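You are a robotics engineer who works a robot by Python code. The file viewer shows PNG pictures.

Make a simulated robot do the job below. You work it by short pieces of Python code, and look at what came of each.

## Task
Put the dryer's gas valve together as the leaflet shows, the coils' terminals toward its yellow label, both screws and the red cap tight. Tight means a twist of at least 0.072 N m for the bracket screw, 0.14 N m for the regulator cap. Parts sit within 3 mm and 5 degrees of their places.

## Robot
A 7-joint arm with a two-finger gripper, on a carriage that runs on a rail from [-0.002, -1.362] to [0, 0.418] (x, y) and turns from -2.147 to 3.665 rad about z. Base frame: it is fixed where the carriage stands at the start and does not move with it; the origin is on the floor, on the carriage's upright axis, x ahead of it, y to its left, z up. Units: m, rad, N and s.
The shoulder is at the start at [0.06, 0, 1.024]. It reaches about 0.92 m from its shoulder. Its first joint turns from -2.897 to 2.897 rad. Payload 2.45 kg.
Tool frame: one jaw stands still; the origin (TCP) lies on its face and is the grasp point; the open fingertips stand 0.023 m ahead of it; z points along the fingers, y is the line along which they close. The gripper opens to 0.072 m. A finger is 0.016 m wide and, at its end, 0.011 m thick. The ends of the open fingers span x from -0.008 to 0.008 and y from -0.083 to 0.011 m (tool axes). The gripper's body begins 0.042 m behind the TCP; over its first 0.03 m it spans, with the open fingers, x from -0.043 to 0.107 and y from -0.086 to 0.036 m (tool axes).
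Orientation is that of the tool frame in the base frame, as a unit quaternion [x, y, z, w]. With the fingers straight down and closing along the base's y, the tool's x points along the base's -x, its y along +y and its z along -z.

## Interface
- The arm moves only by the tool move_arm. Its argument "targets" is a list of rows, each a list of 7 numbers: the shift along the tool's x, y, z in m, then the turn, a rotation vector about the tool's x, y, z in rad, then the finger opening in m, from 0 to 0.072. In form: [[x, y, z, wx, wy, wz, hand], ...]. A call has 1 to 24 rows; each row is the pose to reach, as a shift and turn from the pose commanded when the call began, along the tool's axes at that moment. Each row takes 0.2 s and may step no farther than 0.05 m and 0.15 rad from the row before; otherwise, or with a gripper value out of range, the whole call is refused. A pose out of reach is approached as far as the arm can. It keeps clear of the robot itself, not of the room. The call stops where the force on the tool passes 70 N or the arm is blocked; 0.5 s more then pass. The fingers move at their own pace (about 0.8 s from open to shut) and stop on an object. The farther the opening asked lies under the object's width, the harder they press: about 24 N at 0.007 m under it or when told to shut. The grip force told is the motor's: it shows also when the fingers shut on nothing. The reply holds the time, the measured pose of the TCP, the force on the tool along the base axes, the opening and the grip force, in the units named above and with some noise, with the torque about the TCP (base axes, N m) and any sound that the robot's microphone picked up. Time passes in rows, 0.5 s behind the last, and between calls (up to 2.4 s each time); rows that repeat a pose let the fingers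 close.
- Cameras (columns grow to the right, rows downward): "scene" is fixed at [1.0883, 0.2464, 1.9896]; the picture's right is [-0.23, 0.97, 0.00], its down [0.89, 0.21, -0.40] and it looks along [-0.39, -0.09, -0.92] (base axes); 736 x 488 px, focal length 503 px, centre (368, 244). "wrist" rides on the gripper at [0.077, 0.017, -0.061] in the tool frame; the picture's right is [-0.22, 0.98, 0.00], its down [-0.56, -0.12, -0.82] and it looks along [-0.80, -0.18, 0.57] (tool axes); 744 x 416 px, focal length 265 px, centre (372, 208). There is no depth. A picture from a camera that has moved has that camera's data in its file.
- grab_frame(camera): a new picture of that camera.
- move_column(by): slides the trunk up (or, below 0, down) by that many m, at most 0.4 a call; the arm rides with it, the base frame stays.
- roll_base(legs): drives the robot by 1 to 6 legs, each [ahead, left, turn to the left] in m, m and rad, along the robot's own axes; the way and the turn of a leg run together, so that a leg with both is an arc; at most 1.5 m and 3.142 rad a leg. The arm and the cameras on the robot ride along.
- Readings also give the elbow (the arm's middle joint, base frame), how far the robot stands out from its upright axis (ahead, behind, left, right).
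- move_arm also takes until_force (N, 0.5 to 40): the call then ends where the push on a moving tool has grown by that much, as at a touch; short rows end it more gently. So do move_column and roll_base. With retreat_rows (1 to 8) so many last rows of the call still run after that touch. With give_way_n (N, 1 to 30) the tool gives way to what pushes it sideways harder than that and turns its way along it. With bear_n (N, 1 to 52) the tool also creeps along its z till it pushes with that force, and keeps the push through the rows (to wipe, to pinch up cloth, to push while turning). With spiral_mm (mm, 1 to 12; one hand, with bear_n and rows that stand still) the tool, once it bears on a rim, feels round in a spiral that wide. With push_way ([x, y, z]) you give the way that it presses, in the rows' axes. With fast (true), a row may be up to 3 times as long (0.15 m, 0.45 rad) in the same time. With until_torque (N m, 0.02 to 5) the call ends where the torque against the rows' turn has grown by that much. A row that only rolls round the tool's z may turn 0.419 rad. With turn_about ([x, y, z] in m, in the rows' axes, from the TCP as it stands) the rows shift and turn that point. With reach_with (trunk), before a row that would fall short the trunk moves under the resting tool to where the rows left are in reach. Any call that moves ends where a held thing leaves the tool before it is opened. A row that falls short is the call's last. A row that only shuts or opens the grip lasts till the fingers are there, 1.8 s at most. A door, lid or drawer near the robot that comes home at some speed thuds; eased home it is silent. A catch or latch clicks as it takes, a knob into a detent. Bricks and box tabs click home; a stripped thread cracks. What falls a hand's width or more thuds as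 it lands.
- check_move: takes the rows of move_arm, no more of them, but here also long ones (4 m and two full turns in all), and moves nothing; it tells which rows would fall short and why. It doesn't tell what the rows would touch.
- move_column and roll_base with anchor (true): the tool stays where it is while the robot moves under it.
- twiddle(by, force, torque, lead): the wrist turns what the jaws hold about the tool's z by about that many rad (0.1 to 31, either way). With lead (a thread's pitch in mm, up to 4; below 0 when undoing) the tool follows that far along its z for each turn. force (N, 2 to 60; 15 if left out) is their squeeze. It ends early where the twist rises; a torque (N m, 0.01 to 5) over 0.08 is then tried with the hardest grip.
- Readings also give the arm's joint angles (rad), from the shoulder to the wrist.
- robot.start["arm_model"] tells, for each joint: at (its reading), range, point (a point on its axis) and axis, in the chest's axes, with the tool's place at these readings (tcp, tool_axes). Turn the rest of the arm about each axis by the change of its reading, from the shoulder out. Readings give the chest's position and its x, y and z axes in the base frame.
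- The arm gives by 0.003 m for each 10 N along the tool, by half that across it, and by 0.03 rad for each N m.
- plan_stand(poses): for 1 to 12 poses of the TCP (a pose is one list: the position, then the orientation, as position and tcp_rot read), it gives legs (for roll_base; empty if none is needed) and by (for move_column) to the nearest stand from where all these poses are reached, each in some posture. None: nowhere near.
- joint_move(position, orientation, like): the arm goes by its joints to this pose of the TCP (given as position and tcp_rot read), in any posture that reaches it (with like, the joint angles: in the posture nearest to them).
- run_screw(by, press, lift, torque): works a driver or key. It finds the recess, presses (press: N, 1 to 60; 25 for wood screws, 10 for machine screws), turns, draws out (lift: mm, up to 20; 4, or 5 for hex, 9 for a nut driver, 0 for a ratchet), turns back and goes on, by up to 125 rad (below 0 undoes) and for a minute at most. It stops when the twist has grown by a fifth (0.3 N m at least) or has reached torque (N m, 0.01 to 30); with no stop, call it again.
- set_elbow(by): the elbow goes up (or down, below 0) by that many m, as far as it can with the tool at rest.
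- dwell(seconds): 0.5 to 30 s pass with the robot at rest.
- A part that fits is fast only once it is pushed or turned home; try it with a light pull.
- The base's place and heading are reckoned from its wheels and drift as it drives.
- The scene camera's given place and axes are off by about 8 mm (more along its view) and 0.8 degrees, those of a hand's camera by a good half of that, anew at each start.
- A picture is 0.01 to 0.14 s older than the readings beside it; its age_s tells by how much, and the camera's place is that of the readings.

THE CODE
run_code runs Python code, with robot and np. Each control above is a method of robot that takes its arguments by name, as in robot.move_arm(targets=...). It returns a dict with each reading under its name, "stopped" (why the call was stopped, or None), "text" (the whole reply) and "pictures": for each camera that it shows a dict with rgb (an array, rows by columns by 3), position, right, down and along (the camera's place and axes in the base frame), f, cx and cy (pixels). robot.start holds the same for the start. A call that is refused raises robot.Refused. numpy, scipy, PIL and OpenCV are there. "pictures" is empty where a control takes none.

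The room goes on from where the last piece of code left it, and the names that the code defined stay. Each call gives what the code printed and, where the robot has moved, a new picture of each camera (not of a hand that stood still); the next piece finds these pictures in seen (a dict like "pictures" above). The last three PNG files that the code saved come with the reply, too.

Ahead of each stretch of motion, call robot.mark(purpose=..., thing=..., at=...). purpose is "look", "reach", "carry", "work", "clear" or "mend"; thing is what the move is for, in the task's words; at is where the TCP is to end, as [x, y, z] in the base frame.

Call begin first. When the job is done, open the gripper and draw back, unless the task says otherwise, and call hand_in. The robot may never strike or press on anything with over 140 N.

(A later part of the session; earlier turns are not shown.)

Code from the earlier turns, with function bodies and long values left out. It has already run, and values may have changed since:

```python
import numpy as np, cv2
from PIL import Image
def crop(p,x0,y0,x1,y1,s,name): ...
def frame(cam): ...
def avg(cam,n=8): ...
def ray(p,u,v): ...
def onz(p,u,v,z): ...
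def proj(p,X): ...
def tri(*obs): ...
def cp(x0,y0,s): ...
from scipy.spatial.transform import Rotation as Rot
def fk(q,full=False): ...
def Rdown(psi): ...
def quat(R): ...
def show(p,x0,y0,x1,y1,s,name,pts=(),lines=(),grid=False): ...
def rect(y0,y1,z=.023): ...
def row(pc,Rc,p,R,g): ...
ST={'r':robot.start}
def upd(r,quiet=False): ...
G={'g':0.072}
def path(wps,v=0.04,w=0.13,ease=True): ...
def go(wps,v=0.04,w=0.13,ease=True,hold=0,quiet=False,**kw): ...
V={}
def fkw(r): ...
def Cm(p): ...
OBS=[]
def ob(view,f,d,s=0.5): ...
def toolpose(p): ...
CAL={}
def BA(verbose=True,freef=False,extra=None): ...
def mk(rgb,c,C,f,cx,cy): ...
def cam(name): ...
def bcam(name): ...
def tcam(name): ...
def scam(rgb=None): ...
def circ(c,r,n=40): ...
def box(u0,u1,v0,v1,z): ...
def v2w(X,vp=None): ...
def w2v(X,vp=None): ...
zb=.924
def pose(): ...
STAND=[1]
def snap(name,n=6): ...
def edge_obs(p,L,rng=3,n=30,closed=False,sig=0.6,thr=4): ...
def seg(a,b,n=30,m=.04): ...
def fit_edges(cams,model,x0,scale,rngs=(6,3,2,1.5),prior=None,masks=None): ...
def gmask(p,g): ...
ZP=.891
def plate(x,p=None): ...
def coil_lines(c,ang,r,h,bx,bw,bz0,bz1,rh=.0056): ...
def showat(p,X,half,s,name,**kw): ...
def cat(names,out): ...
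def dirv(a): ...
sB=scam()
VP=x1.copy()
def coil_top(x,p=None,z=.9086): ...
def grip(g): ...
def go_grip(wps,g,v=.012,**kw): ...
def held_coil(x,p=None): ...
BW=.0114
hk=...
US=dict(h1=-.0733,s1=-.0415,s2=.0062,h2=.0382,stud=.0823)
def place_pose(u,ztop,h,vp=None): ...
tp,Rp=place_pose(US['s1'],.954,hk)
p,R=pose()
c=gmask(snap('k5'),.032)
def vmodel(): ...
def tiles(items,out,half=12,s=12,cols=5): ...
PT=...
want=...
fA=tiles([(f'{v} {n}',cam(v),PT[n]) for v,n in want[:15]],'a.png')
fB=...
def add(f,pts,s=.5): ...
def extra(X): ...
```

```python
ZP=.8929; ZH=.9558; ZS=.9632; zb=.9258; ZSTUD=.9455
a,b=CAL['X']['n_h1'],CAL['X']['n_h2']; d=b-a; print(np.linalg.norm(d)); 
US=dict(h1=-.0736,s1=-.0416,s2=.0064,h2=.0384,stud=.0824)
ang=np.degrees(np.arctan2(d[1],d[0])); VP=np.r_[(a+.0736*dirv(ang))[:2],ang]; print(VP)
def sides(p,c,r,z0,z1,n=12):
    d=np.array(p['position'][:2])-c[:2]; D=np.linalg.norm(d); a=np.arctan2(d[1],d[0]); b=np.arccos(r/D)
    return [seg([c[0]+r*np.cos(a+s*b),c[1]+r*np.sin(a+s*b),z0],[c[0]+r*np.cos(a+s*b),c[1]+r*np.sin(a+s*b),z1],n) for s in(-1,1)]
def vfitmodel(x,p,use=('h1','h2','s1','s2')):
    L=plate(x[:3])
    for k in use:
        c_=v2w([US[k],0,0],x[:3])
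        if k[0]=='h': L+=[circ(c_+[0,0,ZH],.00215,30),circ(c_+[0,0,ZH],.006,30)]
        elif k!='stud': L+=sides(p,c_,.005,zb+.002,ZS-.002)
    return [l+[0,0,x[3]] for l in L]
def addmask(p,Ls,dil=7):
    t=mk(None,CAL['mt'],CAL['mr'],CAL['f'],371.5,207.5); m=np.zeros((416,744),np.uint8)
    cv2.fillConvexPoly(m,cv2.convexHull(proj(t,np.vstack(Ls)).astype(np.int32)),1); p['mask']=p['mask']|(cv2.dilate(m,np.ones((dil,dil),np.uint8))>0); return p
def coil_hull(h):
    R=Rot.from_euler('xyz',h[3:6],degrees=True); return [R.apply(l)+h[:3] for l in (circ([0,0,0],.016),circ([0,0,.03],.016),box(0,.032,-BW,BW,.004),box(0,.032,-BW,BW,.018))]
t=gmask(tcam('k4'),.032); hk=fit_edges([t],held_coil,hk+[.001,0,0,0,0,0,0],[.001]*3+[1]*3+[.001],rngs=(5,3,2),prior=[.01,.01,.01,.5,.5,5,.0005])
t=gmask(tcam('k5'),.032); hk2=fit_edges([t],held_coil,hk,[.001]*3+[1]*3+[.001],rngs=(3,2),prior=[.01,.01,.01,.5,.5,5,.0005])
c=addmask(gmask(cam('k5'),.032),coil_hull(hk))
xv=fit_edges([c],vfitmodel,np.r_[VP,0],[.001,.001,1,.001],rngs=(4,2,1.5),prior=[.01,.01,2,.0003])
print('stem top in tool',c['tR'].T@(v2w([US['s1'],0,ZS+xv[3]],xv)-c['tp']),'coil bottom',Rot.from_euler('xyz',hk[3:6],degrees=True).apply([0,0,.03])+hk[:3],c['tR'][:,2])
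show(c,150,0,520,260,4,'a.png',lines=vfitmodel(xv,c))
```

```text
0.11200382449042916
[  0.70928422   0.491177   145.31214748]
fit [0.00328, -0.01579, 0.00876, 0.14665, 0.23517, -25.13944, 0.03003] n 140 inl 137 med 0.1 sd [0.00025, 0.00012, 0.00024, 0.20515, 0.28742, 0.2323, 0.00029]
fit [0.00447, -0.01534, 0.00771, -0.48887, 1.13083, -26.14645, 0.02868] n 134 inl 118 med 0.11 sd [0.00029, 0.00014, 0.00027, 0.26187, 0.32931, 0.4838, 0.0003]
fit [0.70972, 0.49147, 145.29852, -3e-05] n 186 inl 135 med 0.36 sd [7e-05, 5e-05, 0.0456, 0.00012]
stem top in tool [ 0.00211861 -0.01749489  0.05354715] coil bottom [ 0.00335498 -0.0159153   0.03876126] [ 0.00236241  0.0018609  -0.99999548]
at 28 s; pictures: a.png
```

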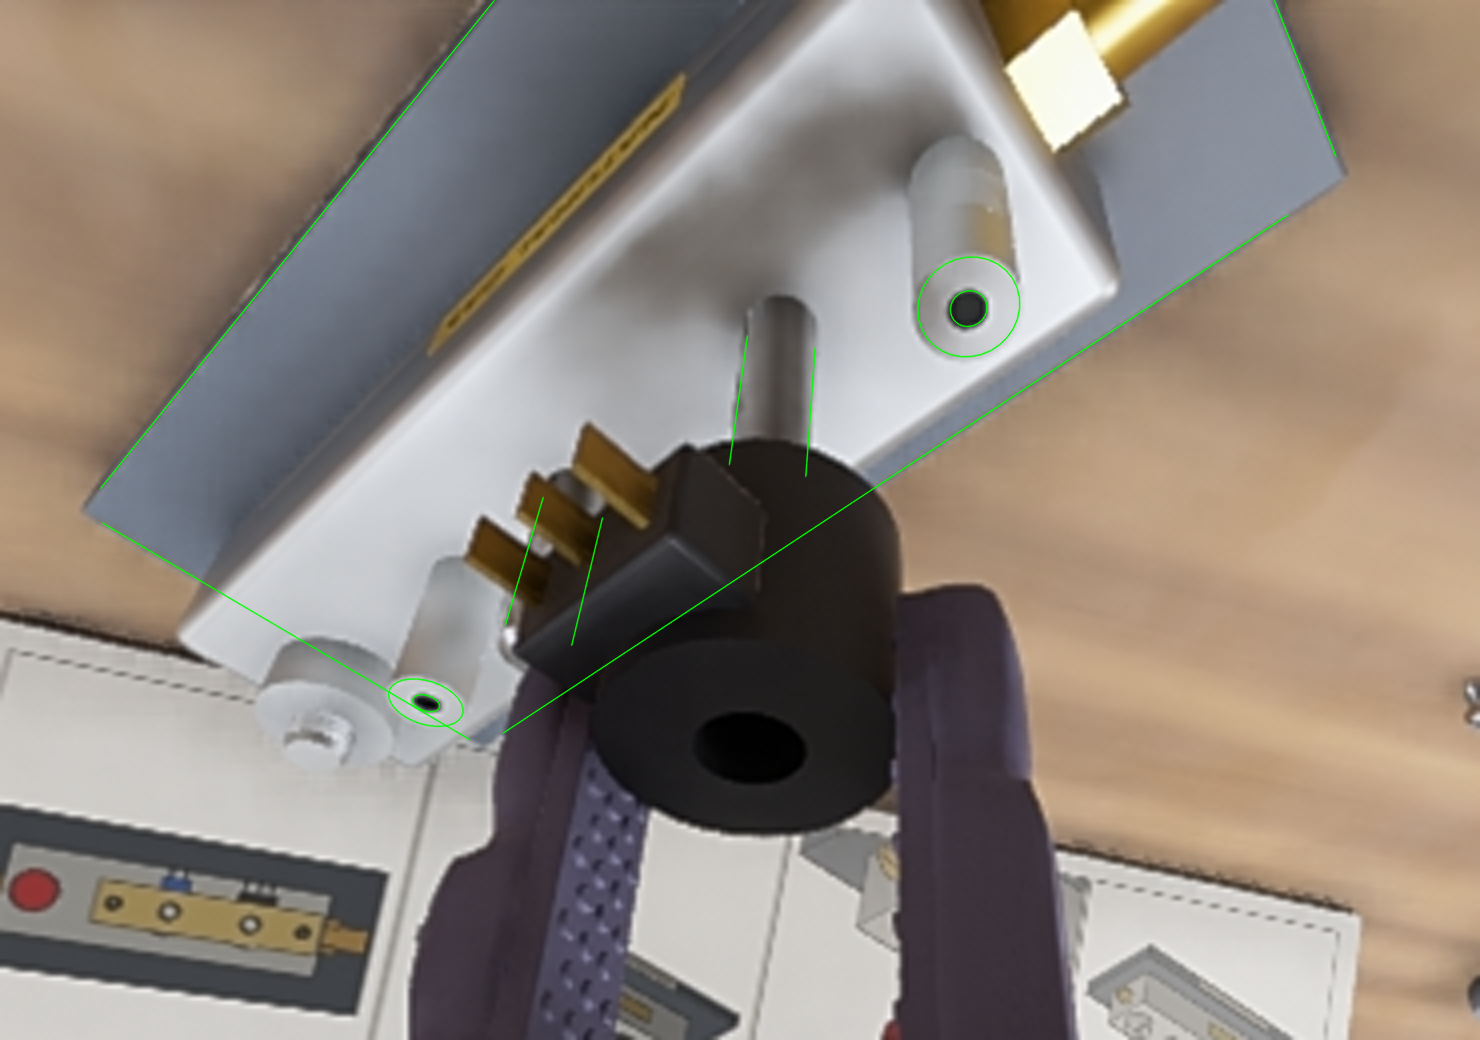

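```python
VP=xv[:3].copy()
tp,Rp=place_pose(US['s1'],ZS+.0025+.030,hk)
go([(tp,Rp,.02)],v=.008)
def vcheck(name,g,hull,key,z,ref,use=('h1','h2','s1','s2'),rngs=(4,2,1.5),img=True):
    global VP
    c=gmask(snap(name),g)
    if hull is not None: addmask(c,hull)
    xv=fit_edges([c],lambda x,p:vfitmodel(x,p,use),np.r_[VP,0],[.001,.001,1,.001],rngs=rngs,prior=[.01,.01,2,.0003]); VP=xv[:3].copy()
    tg=c['tR'].T@(v2w([US[key],0,z+xv[3]],xv)-c['tp']); print('target-ref in tool (mm)',((tg-ref)*1e3).round(2),'tool z',c['tR'][:,2].round(4),'psi',np.degrees(np.arctan2(c['tR'][1,0],c['tR'][0,0])).round(2))
    if img: show(c,150,0,520,290,3,'a.png',lines=vfitmodel(xv,c,use))
    return c,tg-ref
cb=Rot.from_euler('xyz',hk[3:6],degrees=True).apply([0,0,.03])+hk[:3]
c,e=vcheck('k6',.032,coil_hull(hk),'s1',ZS,cb)
```

```text
p=[0.748  0.4521 1.0048] psi=30.4 z=[ 0.003  0.003 -1.   ] | t: 28.7 | force: [0.3, -0.2, 0.0] | moment: [-0.02, -0.01, 0.01] | grip_width: 0.0312 | grip_force: 24.5 | joint angles: [-0.309, 1.143, -0.682, 0.88, 0.195, 1.529, 1.955] | elbow: [0.4303, 0.4959, 1.2455] | joints allow a turn about the tool's z of: [1.92, -5.411] | trunk travel left (down, up): [-0.589, 0.001] | robot x, y, heading: [0.0024, 0.3991, 0.01]
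fit [0.7085, 0.4911, 145.31108, 0.00037] n 163 inl 108 med 0.39 sd [6e-05, 5e-05, 0.04911, 0.0001]
target-ref in tool (mm) [0.43 0.53 2.68] tool z [ 0.0024  0.0014 -1.    ] psi 30.35
at 29 s; pictures: scene, wrist, a.png
```

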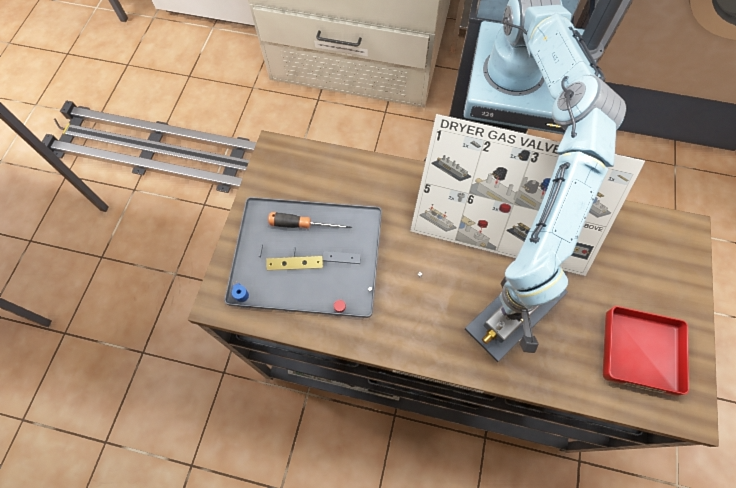

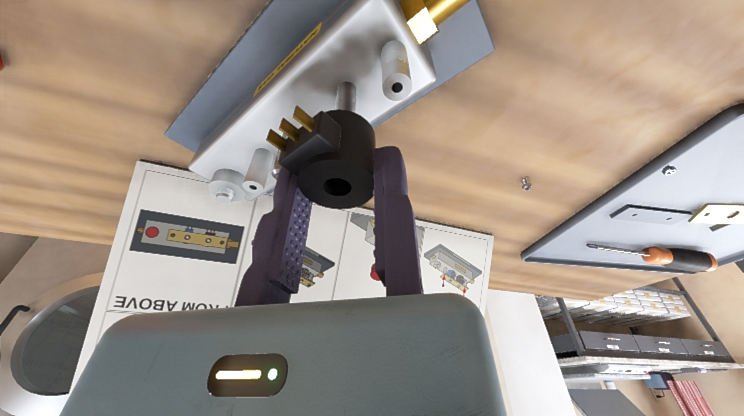

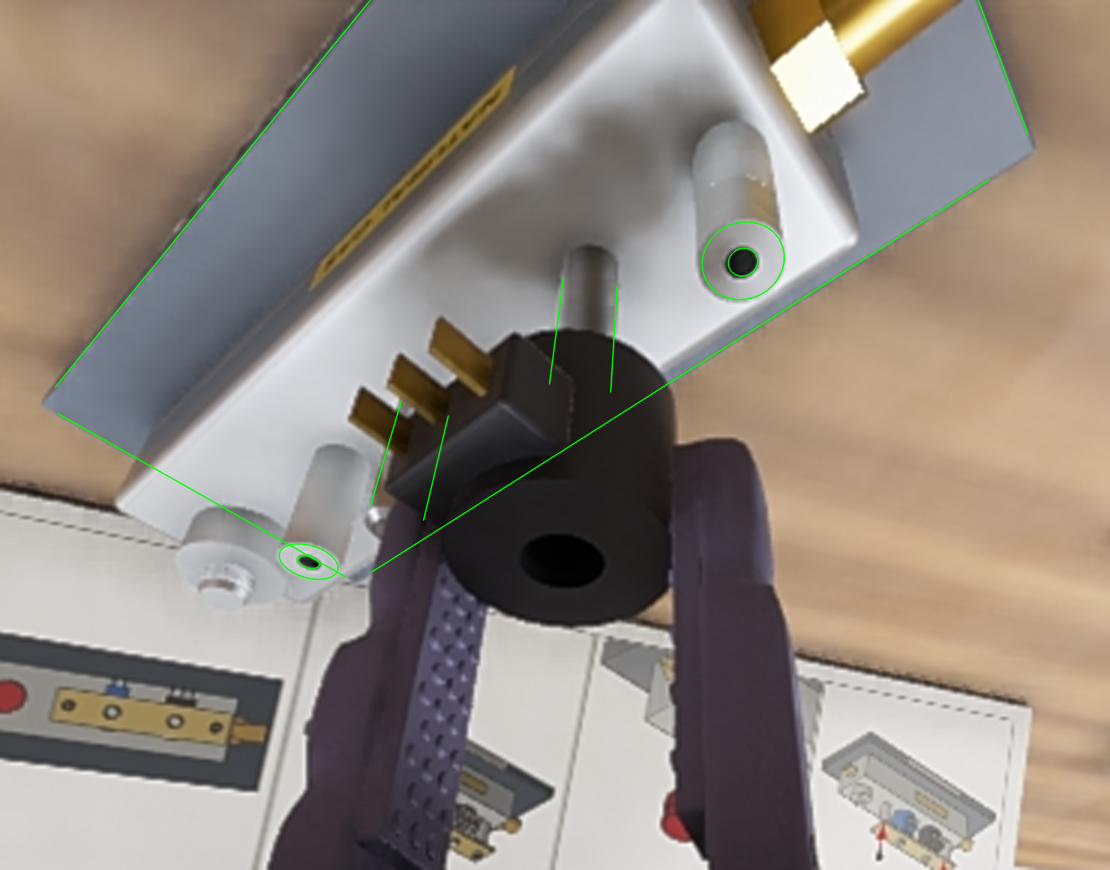

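```python
def down(e,dist,force,g=None,first=.001,step=.005,dpsi=0,**kw):
    p,R=pose(); g=G['g'] if g is None else g
    lat=R@np.array([e[0],e[1],0]); lat[2]=0; R2=Rot.from_euler('z',dpsi,degrees=True).as_matrix()@R
    ds=np.r_[first,np.linspace(first,dist,int(np.ceil((dist-first)/step))+1)[1:]]
    rows=[[float(a) for a in row(p,R,p+lat-[0,0,d],R2,g)] for d in ds]
    return upd(robot.move_arm(targets=rows,until_force=force,**kw))
down(e*.8,.044,5)
c=snap('k7'); print('coil top z',(c['tp']+c['tR']@hk[:3]))
show(c,200,60,520,300,4,'a.png')
```

```text
p=[0.7485 0.4519 1.0008] psi=30.4 z=[ 0.001  0.002 -1.   ] | t: 30.0 | force: [-0.4, 1.6, -1.1] | moment: [-0.01, 0.01, 0.0] | grip_width: 0.0312 | grip_force: 24.5 | joint angles: [-0.307, 1.148, -0.681, 0.878, 0.197, 1.525, 1.957] | elbow: [0.4292, 0.4968, 1.2441] | joints allow a turn about the tool's z of: [1.92, -5.411] | trunk travel left (down, up): [-0.59, 0.0] | robot x, y, heading: [0.0024, 0.3991, 0.01] | stopped in row 4: the force on the tool changed by as much as was asked; the commanded pose now lies on the row's line, as far along as the tool got
coil top z [0.74242423 0.46724391 0.99251414]
at 30 s; pictures: scene, wrist, a.png
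```

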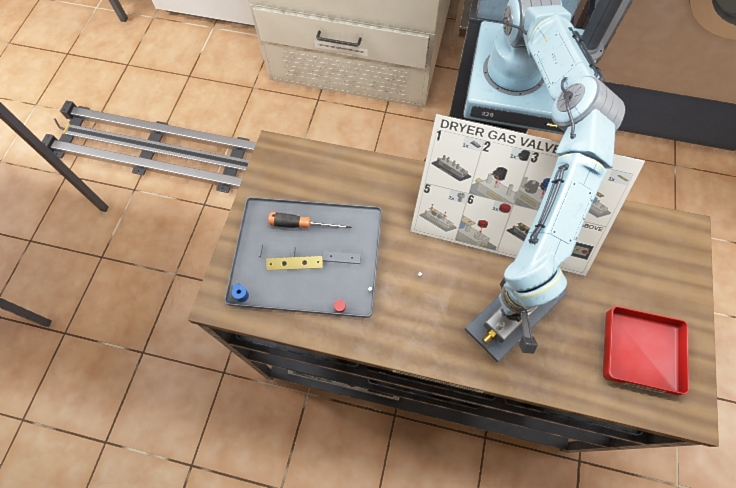

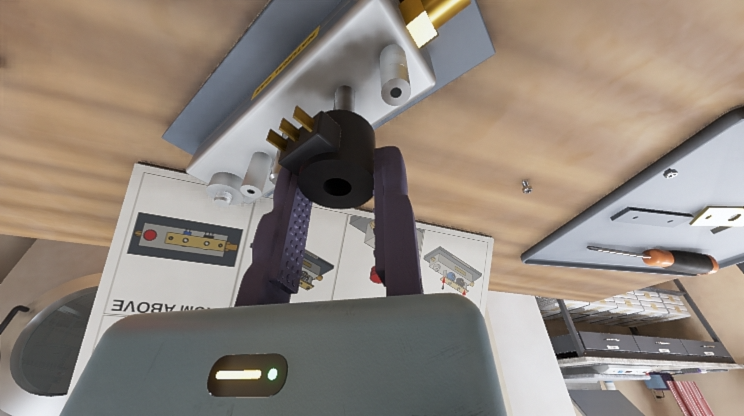

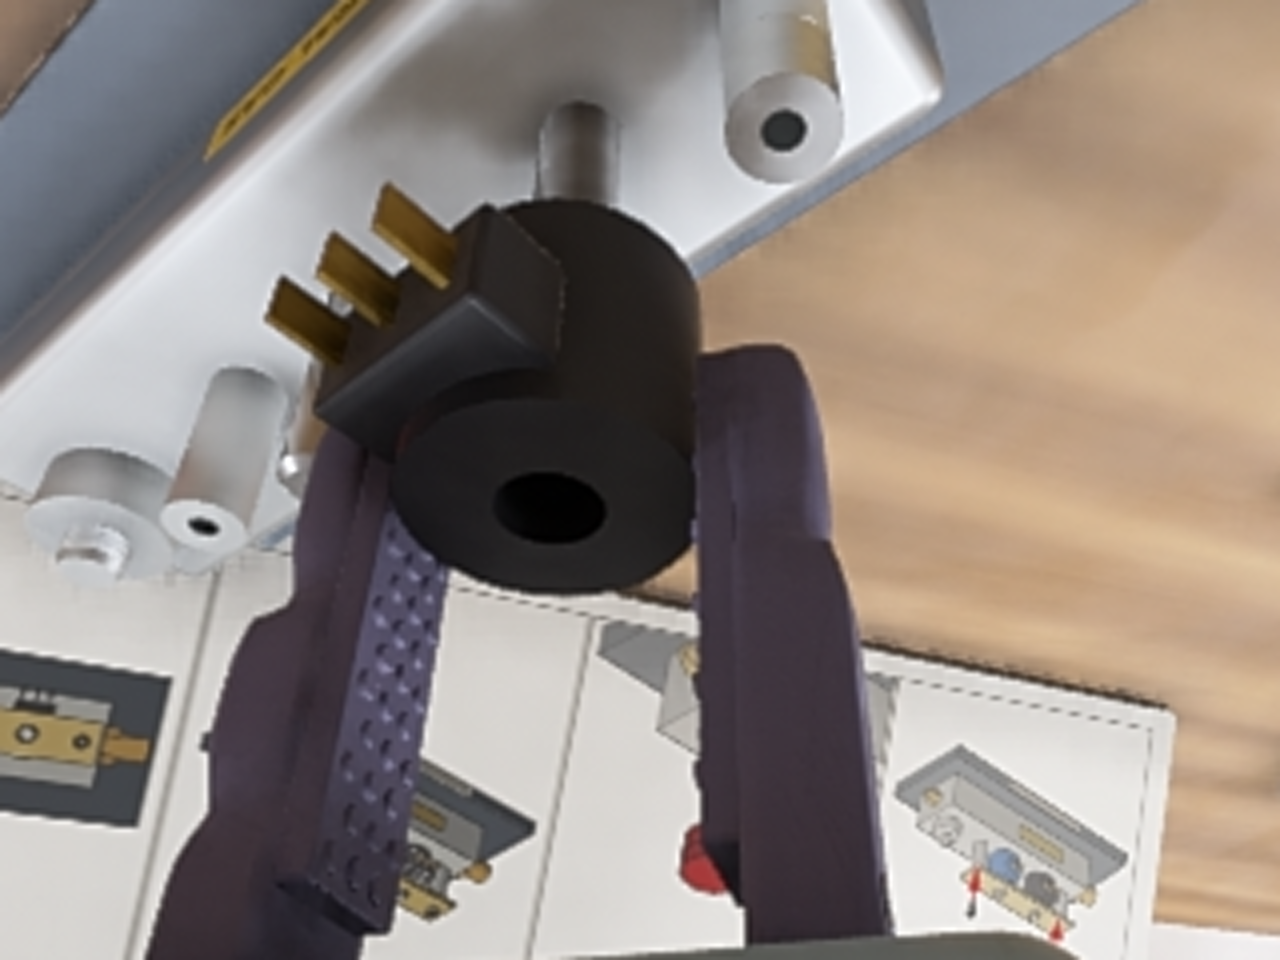

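```python
c,e=vcheck('k7',.032,coil_hull(hk),'s1',ZS,cb,img=False)
t=gmask(tcam('k7'),.032); hk3=fit_edges([t],held_coil,hk,[.001]*3+[1]*3+[.001],rngs=(3,2),prior=[.01,.01,.01,.5,.5,5,.0005])
L=vfitmodel(np.r_[VP,0],c)+[l@c['tR'].T+c['tp'] for l in held_coil(hk)]+[circ(v2w([US['s1'],0,zb]),.005)]
show(c,280,60,430,210,8,'a.png',lines=L)
d=np.abs(V['k7']['rgb'].astype(int)-V['k6']['rgb']).sum(2)[90:220,255:400]; Image.fromarray(cv2.resize(np.clip(d*3,0,255).astype(np.uint8),None,fx=4,fy=4)).save('b.png')
```

```text
fit [0.70835, 0.49139, 145.33567, 4e-05] n 150 inl 99 med 0.31 sd [6e-05, 5e-05, 0.04584, 0.00011]
target-ref in tool (mm) [ 0.26 -0.22 -0.73] tool z [ 9.e-04  1.e-03 -1.e+00] psi 30.33
fit [0.00428, -0.01543, 0.00789, -0.46057, 0.99448, -26.77727, 0.02886] n 132 inl 121 med 0.13 sd [0.00034, 0.00016, 0.00032, 0.27248, 0.34443, 0.60512, 0.00035]
at 30 s; pictures: a.png, b.png
```

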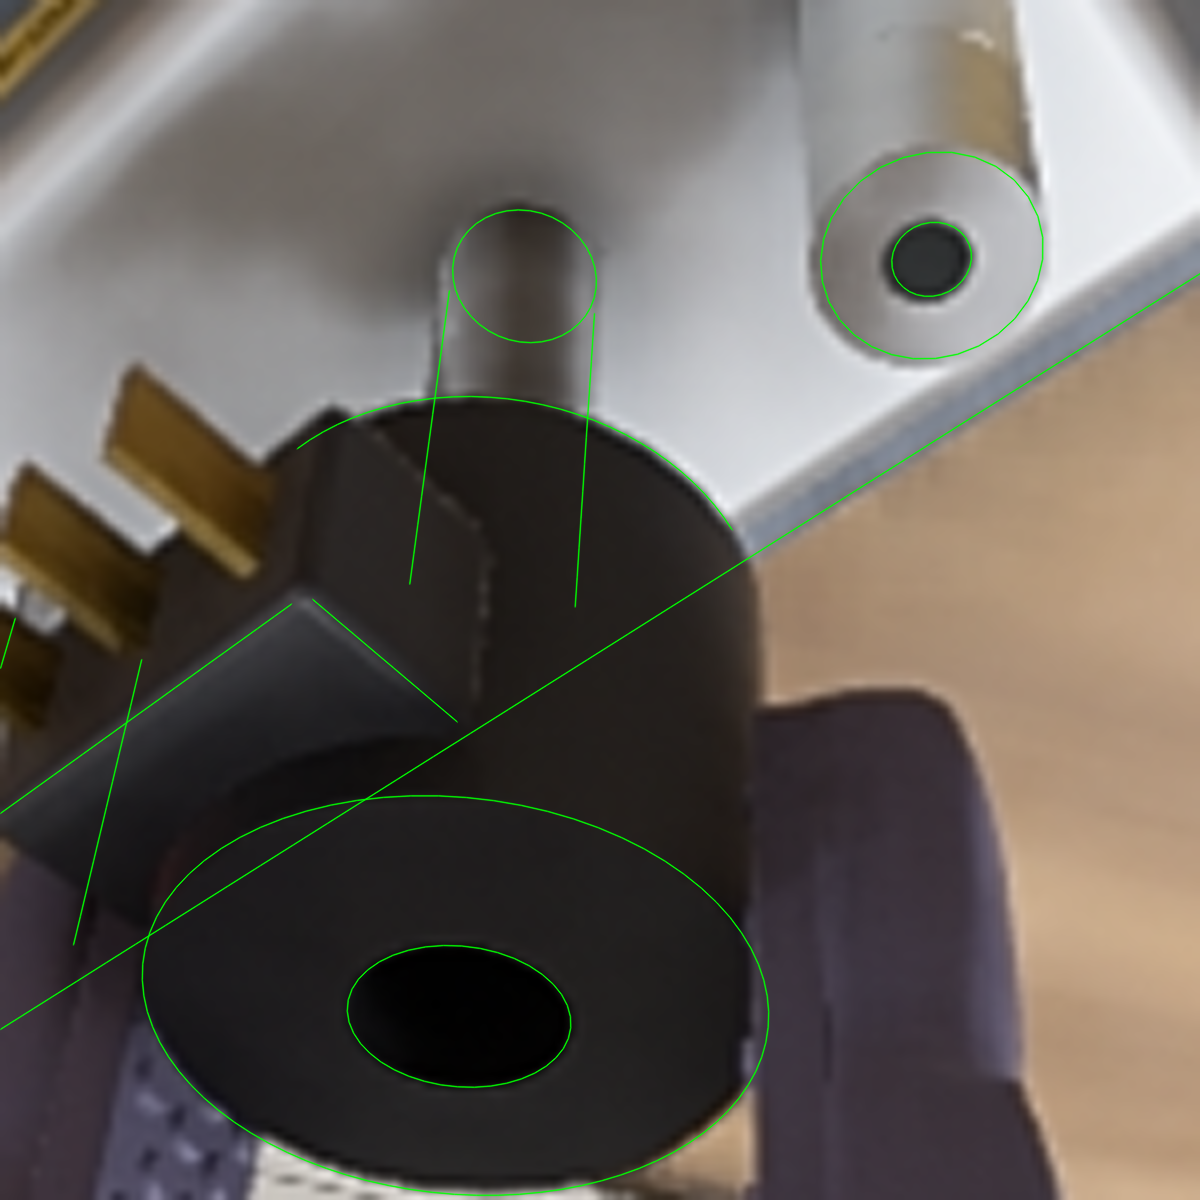

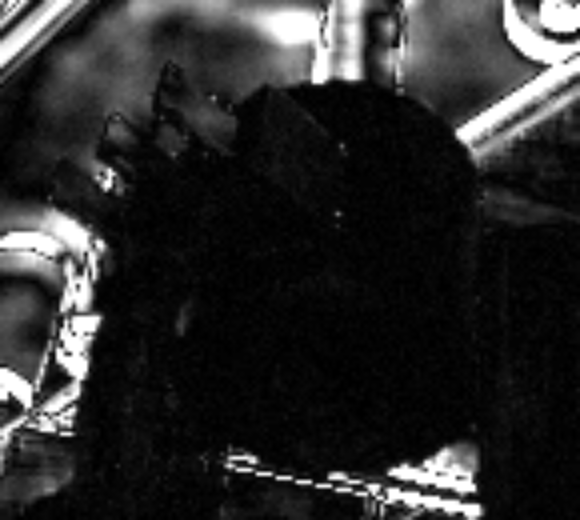

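```python
down([.0003,-.0006],.041,8,first=.0003)
c=snap('k8'); print('coil top z',(c['tp']+c['tR']@hk[:3]))
show(c,200,60,520,300,3,'a.png')
```

```text
p=[0.749  0.4521 0.9638] psi=30.4 z=[ 0.001  0.002 -1.   ] | t: 32.2 | force: [-2.9, 1.0, 6.5] | moment: [-0.03, 0.16, 0.04] | grip_width: 0.0312 | grip_force: 23.9 | joint angles: [-0.307, 1.196, -0.667, 0.895, 0.243, 1.45, 1.974] | elbow: [0.4363, 0.4987, 1.2268] | joints allow a turn about the tool's z of: [1.396, -5.585] | trunk travel left (down, up): [-0.59, 0.0] | robot x, y, heading: [0.0024, 0.3991, 0.01]
coil top z [0.74347652 0.468192   0.95528742]
at 32 s; pictures: scene, wrist, a.png
```

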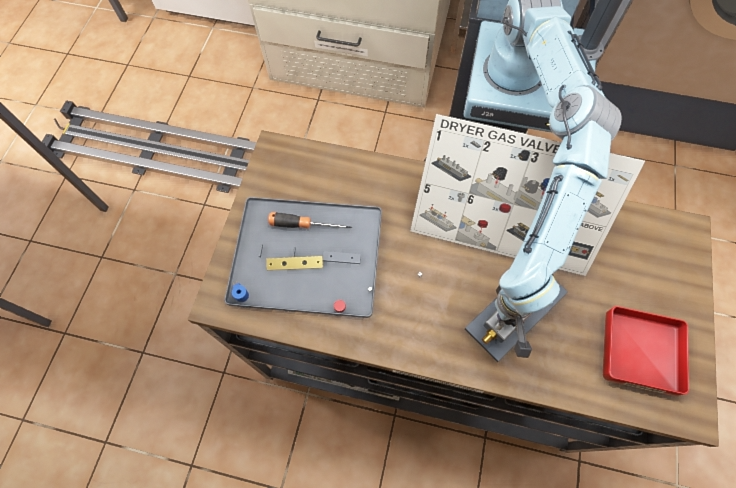

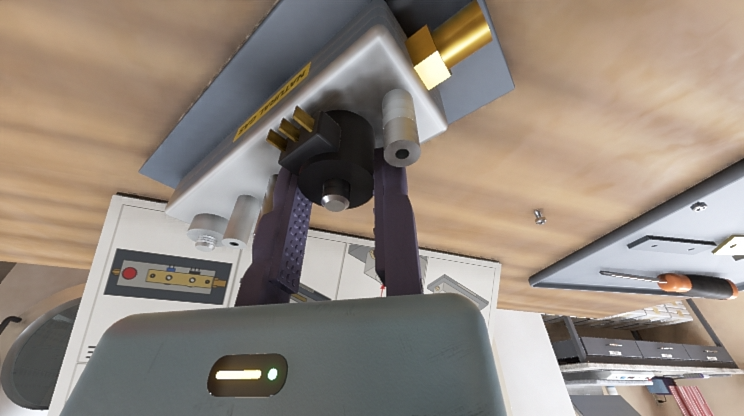

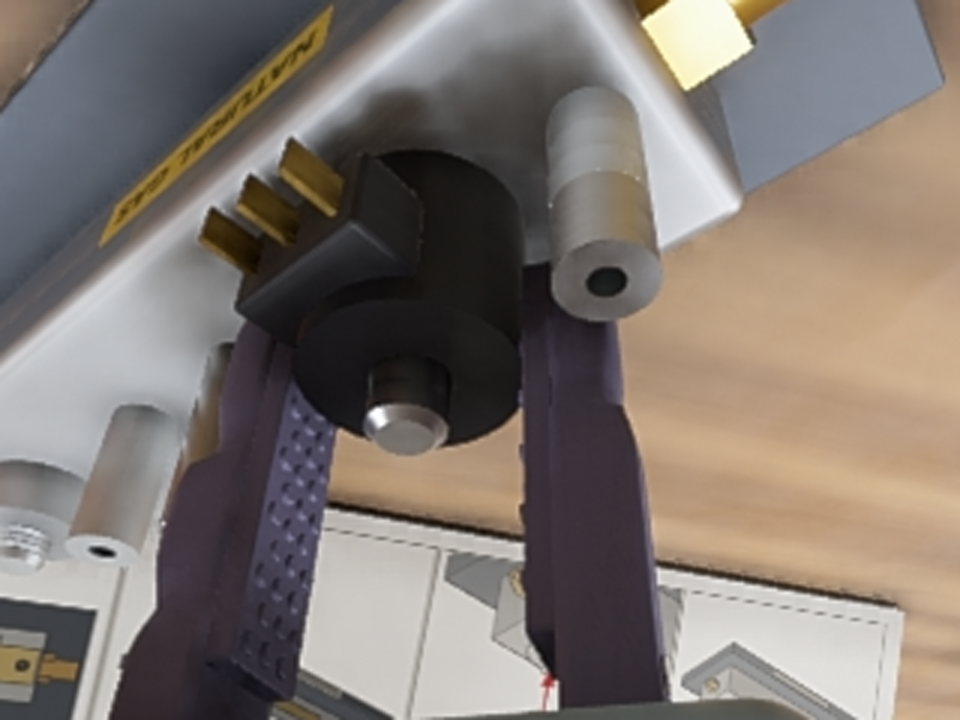

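```python
def release(g,dy=.0015,dz=.001):
    G['g']=g; return upd(robot.move_arm(targets=[[0,0,-dz,0,0,0,g],[0,0,-dz,0,0,0,g],[0,dy,-dz,0,0,0,g]]))
c,e=vcheck('k8',.032,coil_hull(hk),'s1',ZS,cb,img=False)
robot.mark(purpose='clear',thing='black coil',at=[0.749,0.451,1.0])
release(.039)
p,R=pose()
go([(p+[0,0,.036],R,.039)],v=.018,quiet=True)
c=gmask(snap('k9'),.039)
L=coil_lines(v2w([US['s1'],0,.9555]),VP[2]-90,.016,.030,.0218,.0114,.004,.018)
show(c,200,30,520,270,4,'a.png',lines=L)
```

```text
fit [0.70926, 0.49195, 145.30725, 0.00048] n 73 inl 60 med 0.18 sd [7e-05, 6e-05, 0.04857, 0.00015]
target-ref in tool (mm) [ -0.05   0.04 -38.39] tool z [-0.      0.0013 -1.    ] psi 30.39
p=[0.7509 0.4507 0.961 ] psi=30.4 z=[ 0.001  0.002 -1.   ] | t: 33.1 | force: [-0.6, 0.1, -0.2] | moment: [0.01, 0.0, -0.01] | grip_width: 0.0391 | grip_force: 0.1 | joint angles: [-0.302, 1.199, -0.665, 0.89, 0.243, 1.45, 1.972] | elbow: [0.4381, 0.4942, 1.2238] | joints allow a turn about the tool's z of: [1.396, -5.585] | trunk travel left (down, up): [-0.59, 0.0] | robot x, y, heading: [0.0024, 0.3991, 0.01]
at 34 s; pictures: scene, wrist, a.png
```

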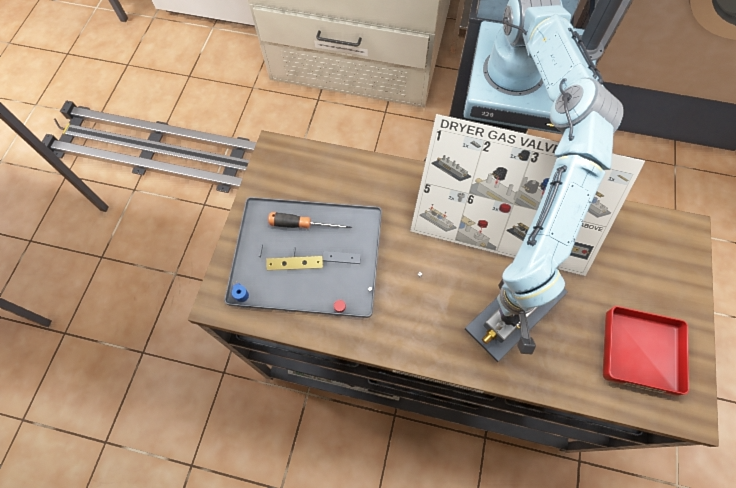

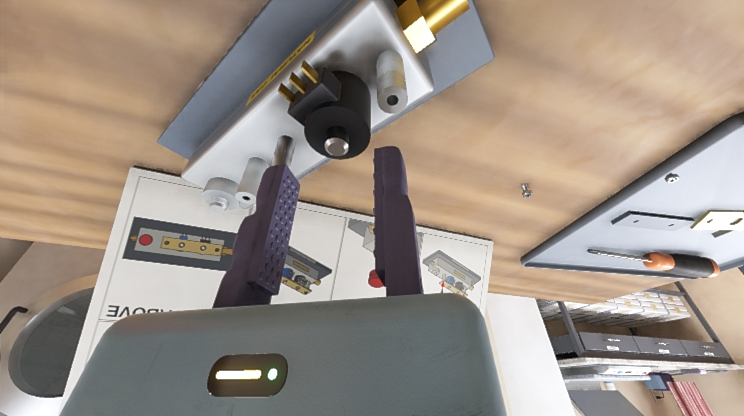

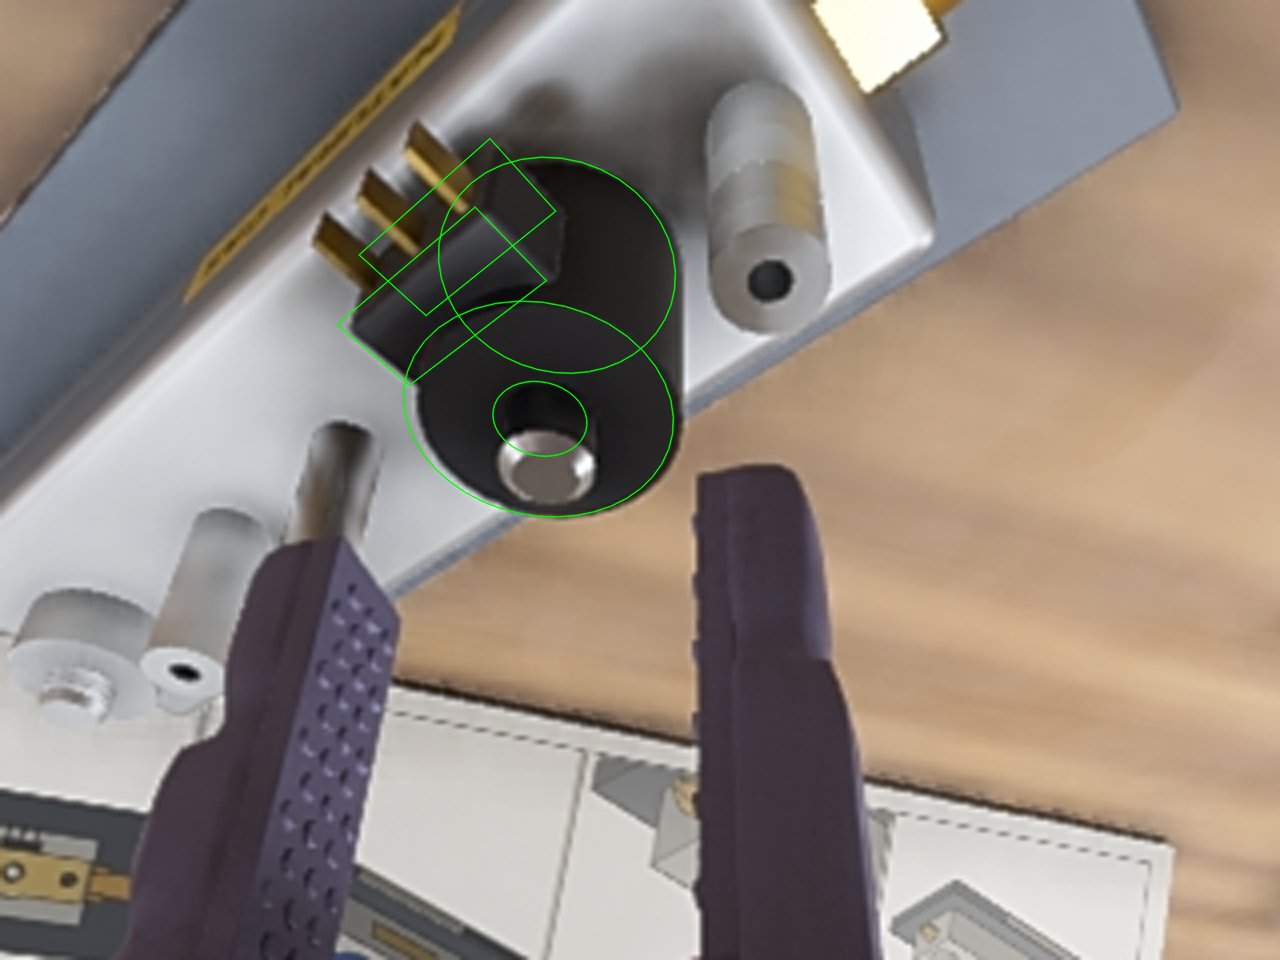

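```python
Xb=CAL['X']['blue'].copy()
def Rroll(psi,a): return Rdown(psi)@Rot.from_euler('x',a,degrees=True).as_matrix()
Rb=Rroll(247,5.5); print(Rb[:,2])
tb=Xb-Rb@[.002,-.016,.009]
robot.mark(purpose='reach',thing='blue coil',at=tb.round(4).tolist())
go([([.72,.42,1.035],Rdown(70),.042),([.66,.34,1.05],Rdown(130),.046)],w=.145)
upd(robot.roll_base(legs=[[0,-0.51,-0.0126]])); STAND[0]=2
c=snap('b0')
sB=scam()
showat(sB,Xb,20,10,'t1.png',pts=[Xb]);showat(c,Xb,20,10,'t2.png',pts=[Xb]);cat(['t1.png','t2.png'],'a.png')
```

```text
[ 0.08822648 -0.03744992 -0.9953962 ]
p=[0.6597 0.3417 1.0512] psi=129.8 z=[ 0.005  0.002 -1.   ] | t: 37.4 | force: [-0.1, 0.0, 0.6] | moment: [-0.02, -0.01, 0.02] | grip_width: 0.0451 | grip_force: 0.1 | joint angles: [-0.037, 0.771, -0.25, 1.379, -0.119, 1.187, 0.309] | elbow: [0.3701, 0.406, 1.3682] | joints allow a turn about the tool's z of: [4.189, -3.84] | trunk travel left (down, up): [-0.59, 0.0] | robot x, y, heading: [0.0024, 0.3991, 0.01]
p=[ 0.6581 -0.1879  1.0518] psi=127.7 z=[ 0.003  0.001 -1.   ] | t: 40.6 | force: [-0.4, 0.5, 0.3] | moment: [0.01, 0.0, -0.01] | grip_width: 0.0451 | grip_force: 0.1 | joint angles: [-0.038, 0.773, -0.251, 1.379, -0.119, 1.189, 0.311] | elbow: [0.3682, -0.1137, 1.3679] | trunk travel left (down, up): [-0.589, 0.001] | robot x, y, heading: [0.001, -0.1078, -0.024]
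t1.png cp (218, 271, 10)
t2.png cp (586, 41, 10)
at 41 s; pictures: scene, wrist, a.png
```

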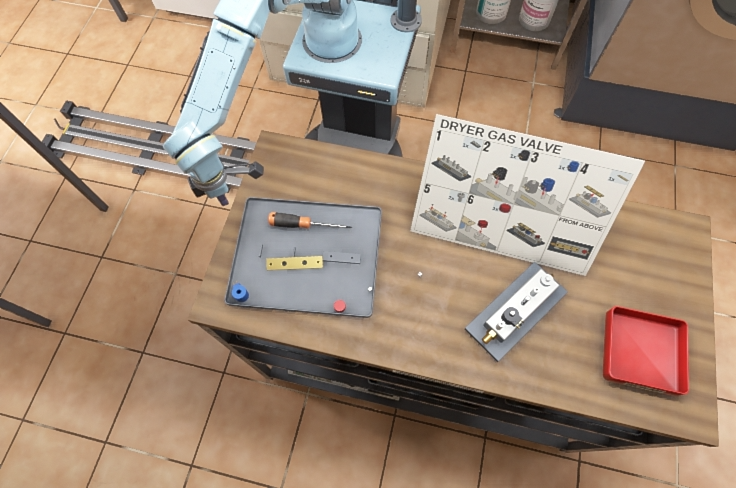

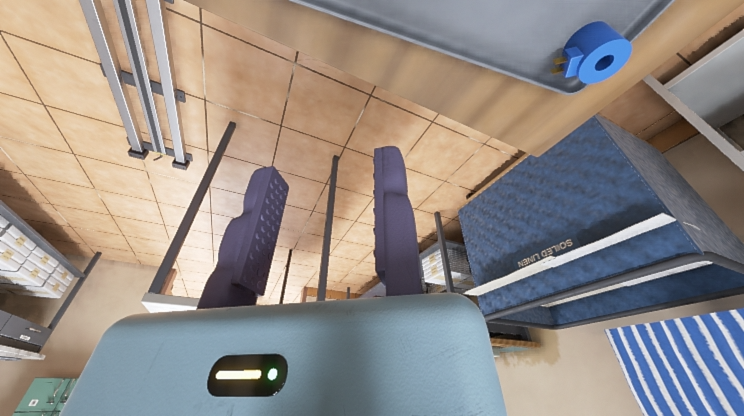

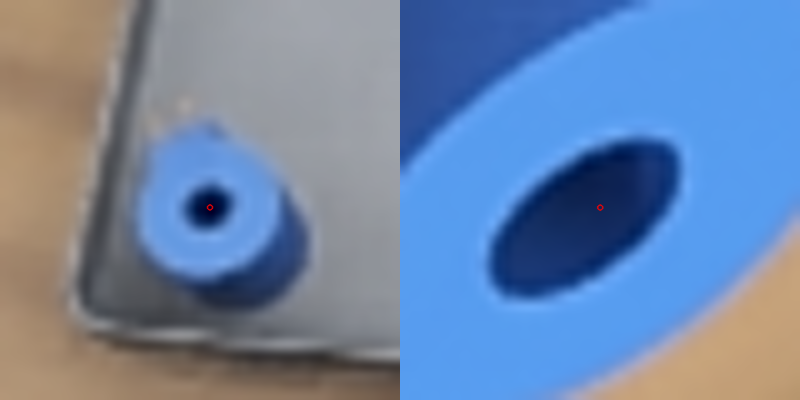

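```python
c=cam('b0')
x=fit_edges([c],lambda x,p:[circ([x[0],x[1],.9137],x[2],80),circ([x[0],x[1],.9137],x[3],40)],[*Xb[:2],.016,.0058],[.001]*4,rngs=(4,2))
Xb=np.r_[x[:2],.9137]
L=coil_lines(Xb,215,.016,.030,.0218,.008,.004,.018)
f=showat(c,Xb-[0.005,0,.01],50,11,'a.png',lines=L)
print(ST['r']['text'])
```

```text
fit [0.81711, -0.12798, 0.01603, 0.00571] n 122 inl 121 med 0.08 sd [5e-05, 4e-05, 4e-05, 5e-05]
a.png cp (543, 3, 11)
t: 40.6
position: [0.6581, -0.1879, 1.0518]
tcp_rot: [0.441, 0.898, 0.001, 0.001]
force: [-0.4, 0.5, 0.3]
moment: [0.01, 0.0, -0.01]
grip_width: 0.0451
grip_force: 0.1
joint angles: [-0.038, 0.773, -0.251, 1.379, -0.119, 1.189, 0.311]
elbow: [0.3682, -0.1137, 1.3679]
trunk travel left (down, up): [-0.589, 0.001]
robot x, y, heading: [0.001, -0.1078, -0.024]
stands out: [0.72, 0.228, 0.739, 1.465]
chest position: [-0.0004, -0.1096, 1.1069]
chest axes: [[0.9998, -0.0213, 0.0002], [0.0213, 0.9998, 0.0], [-0.0002, 0.0, 1.0]]
at 41 s; pictures: a.png
```

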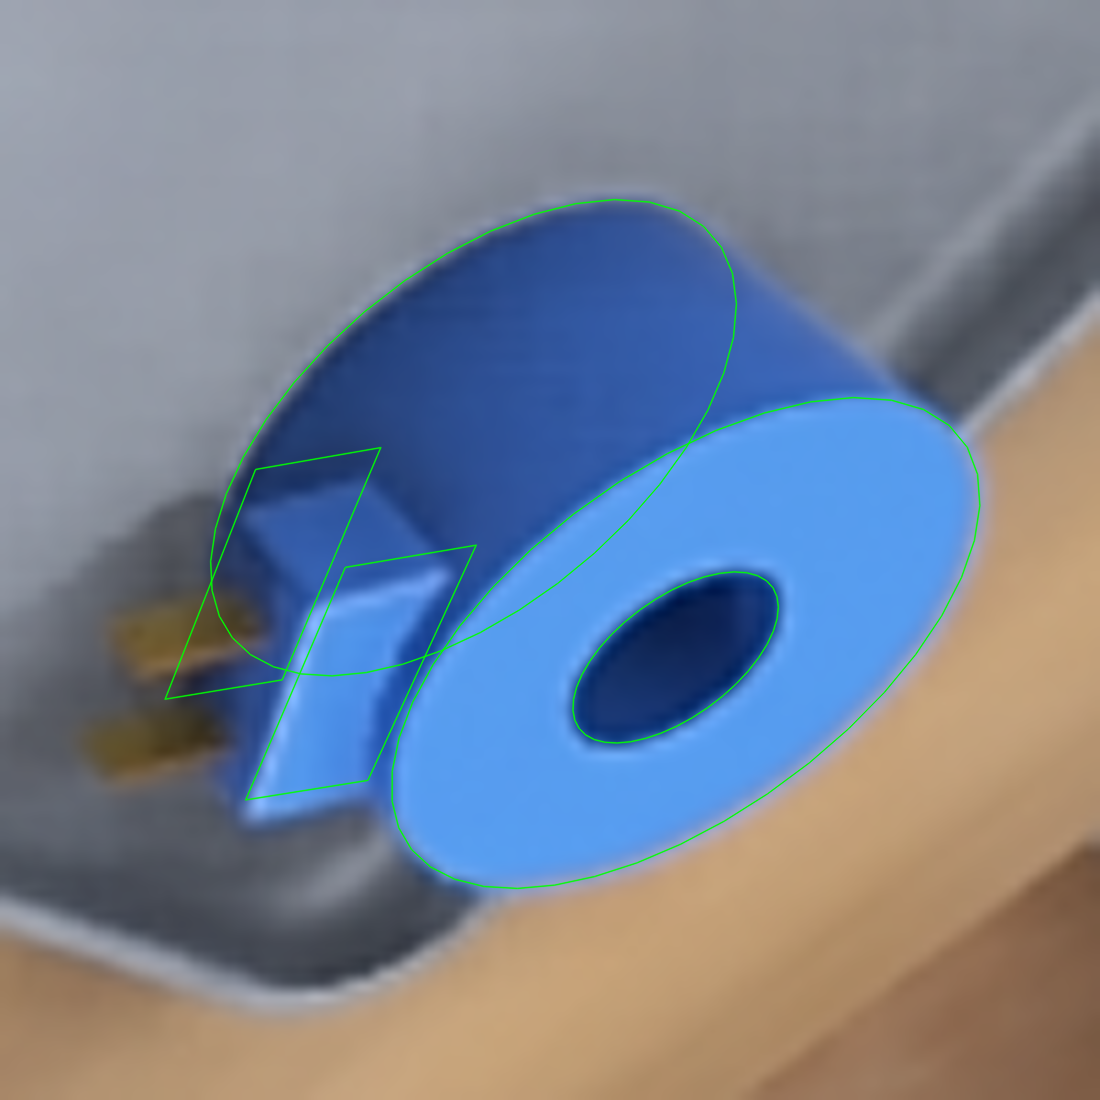

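```python
BW=.0075
Rb=Rroll(259,5.0); tb=Xb-Rb@[.003,-.016,.009]
wps=[([.76,-.14,1.0],Rroll(215,3),.046),(tb+.005*dirv(169)+[0,0,.024],Rb,.046)]
rows=path(wps,.04,.145); print(len(rows),robot.check_move(targets=rows)['text'])
robot.mark(purpose='reach',thing='blue coil',at=tb.round(4).tolist())
go(wps,w=.145)
c=gmask(snap('b1'),.046)
x=fit_edges([c],lambda x,p:[circ([x[0],x[1],.9137],x[2],80),circ([x[0],x[1],.9137],x[3],40)],[*Xb[:2],.016,.0058],[.001]*4,rngs=(6,4,2))
Xb=np.r_[x[:2],.9137]
L=coil_lines(Xb,221,.016,.030,.0218,BW,.004,.018)
f=showat(c,Xb-[0,0,.01],70,8,'a.png',lines=L)
```

```text
17 every row is in reach
p=[ 0.7958 -0.1192  0.9467] psi=258.9 z=[ 0.079 -0.018 -0.997] | t: 44.5 | force: [0.8, 0.3, -0.1] | moment: [0.03, -0.01, 0.01] | grip_width: 0.0451 | grip_force: 0.1 | joint angles: [0.037, 1.286, 0.195, 0.59, -0.623, 1.415, -1.719] | elbow: [0.4615, -0.1253, 1.1858] | joints allow a turn about the tool's z of: [5.061, -1.396] | trunk travel left (down, up): [-0.589, 0.001] | robot x, y, heading: [0.0011, -0.1082, -0.024]
fit [0.81641, -0.12833, 0.01582, 0.00575] n 115 inl 110 med 0.1 sd [3e-05, 4e-05, 3e-05, 4e-05]
a.png cp (265, 60, 8)
at 44 s; pictures: scene, wrist, a.png
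```

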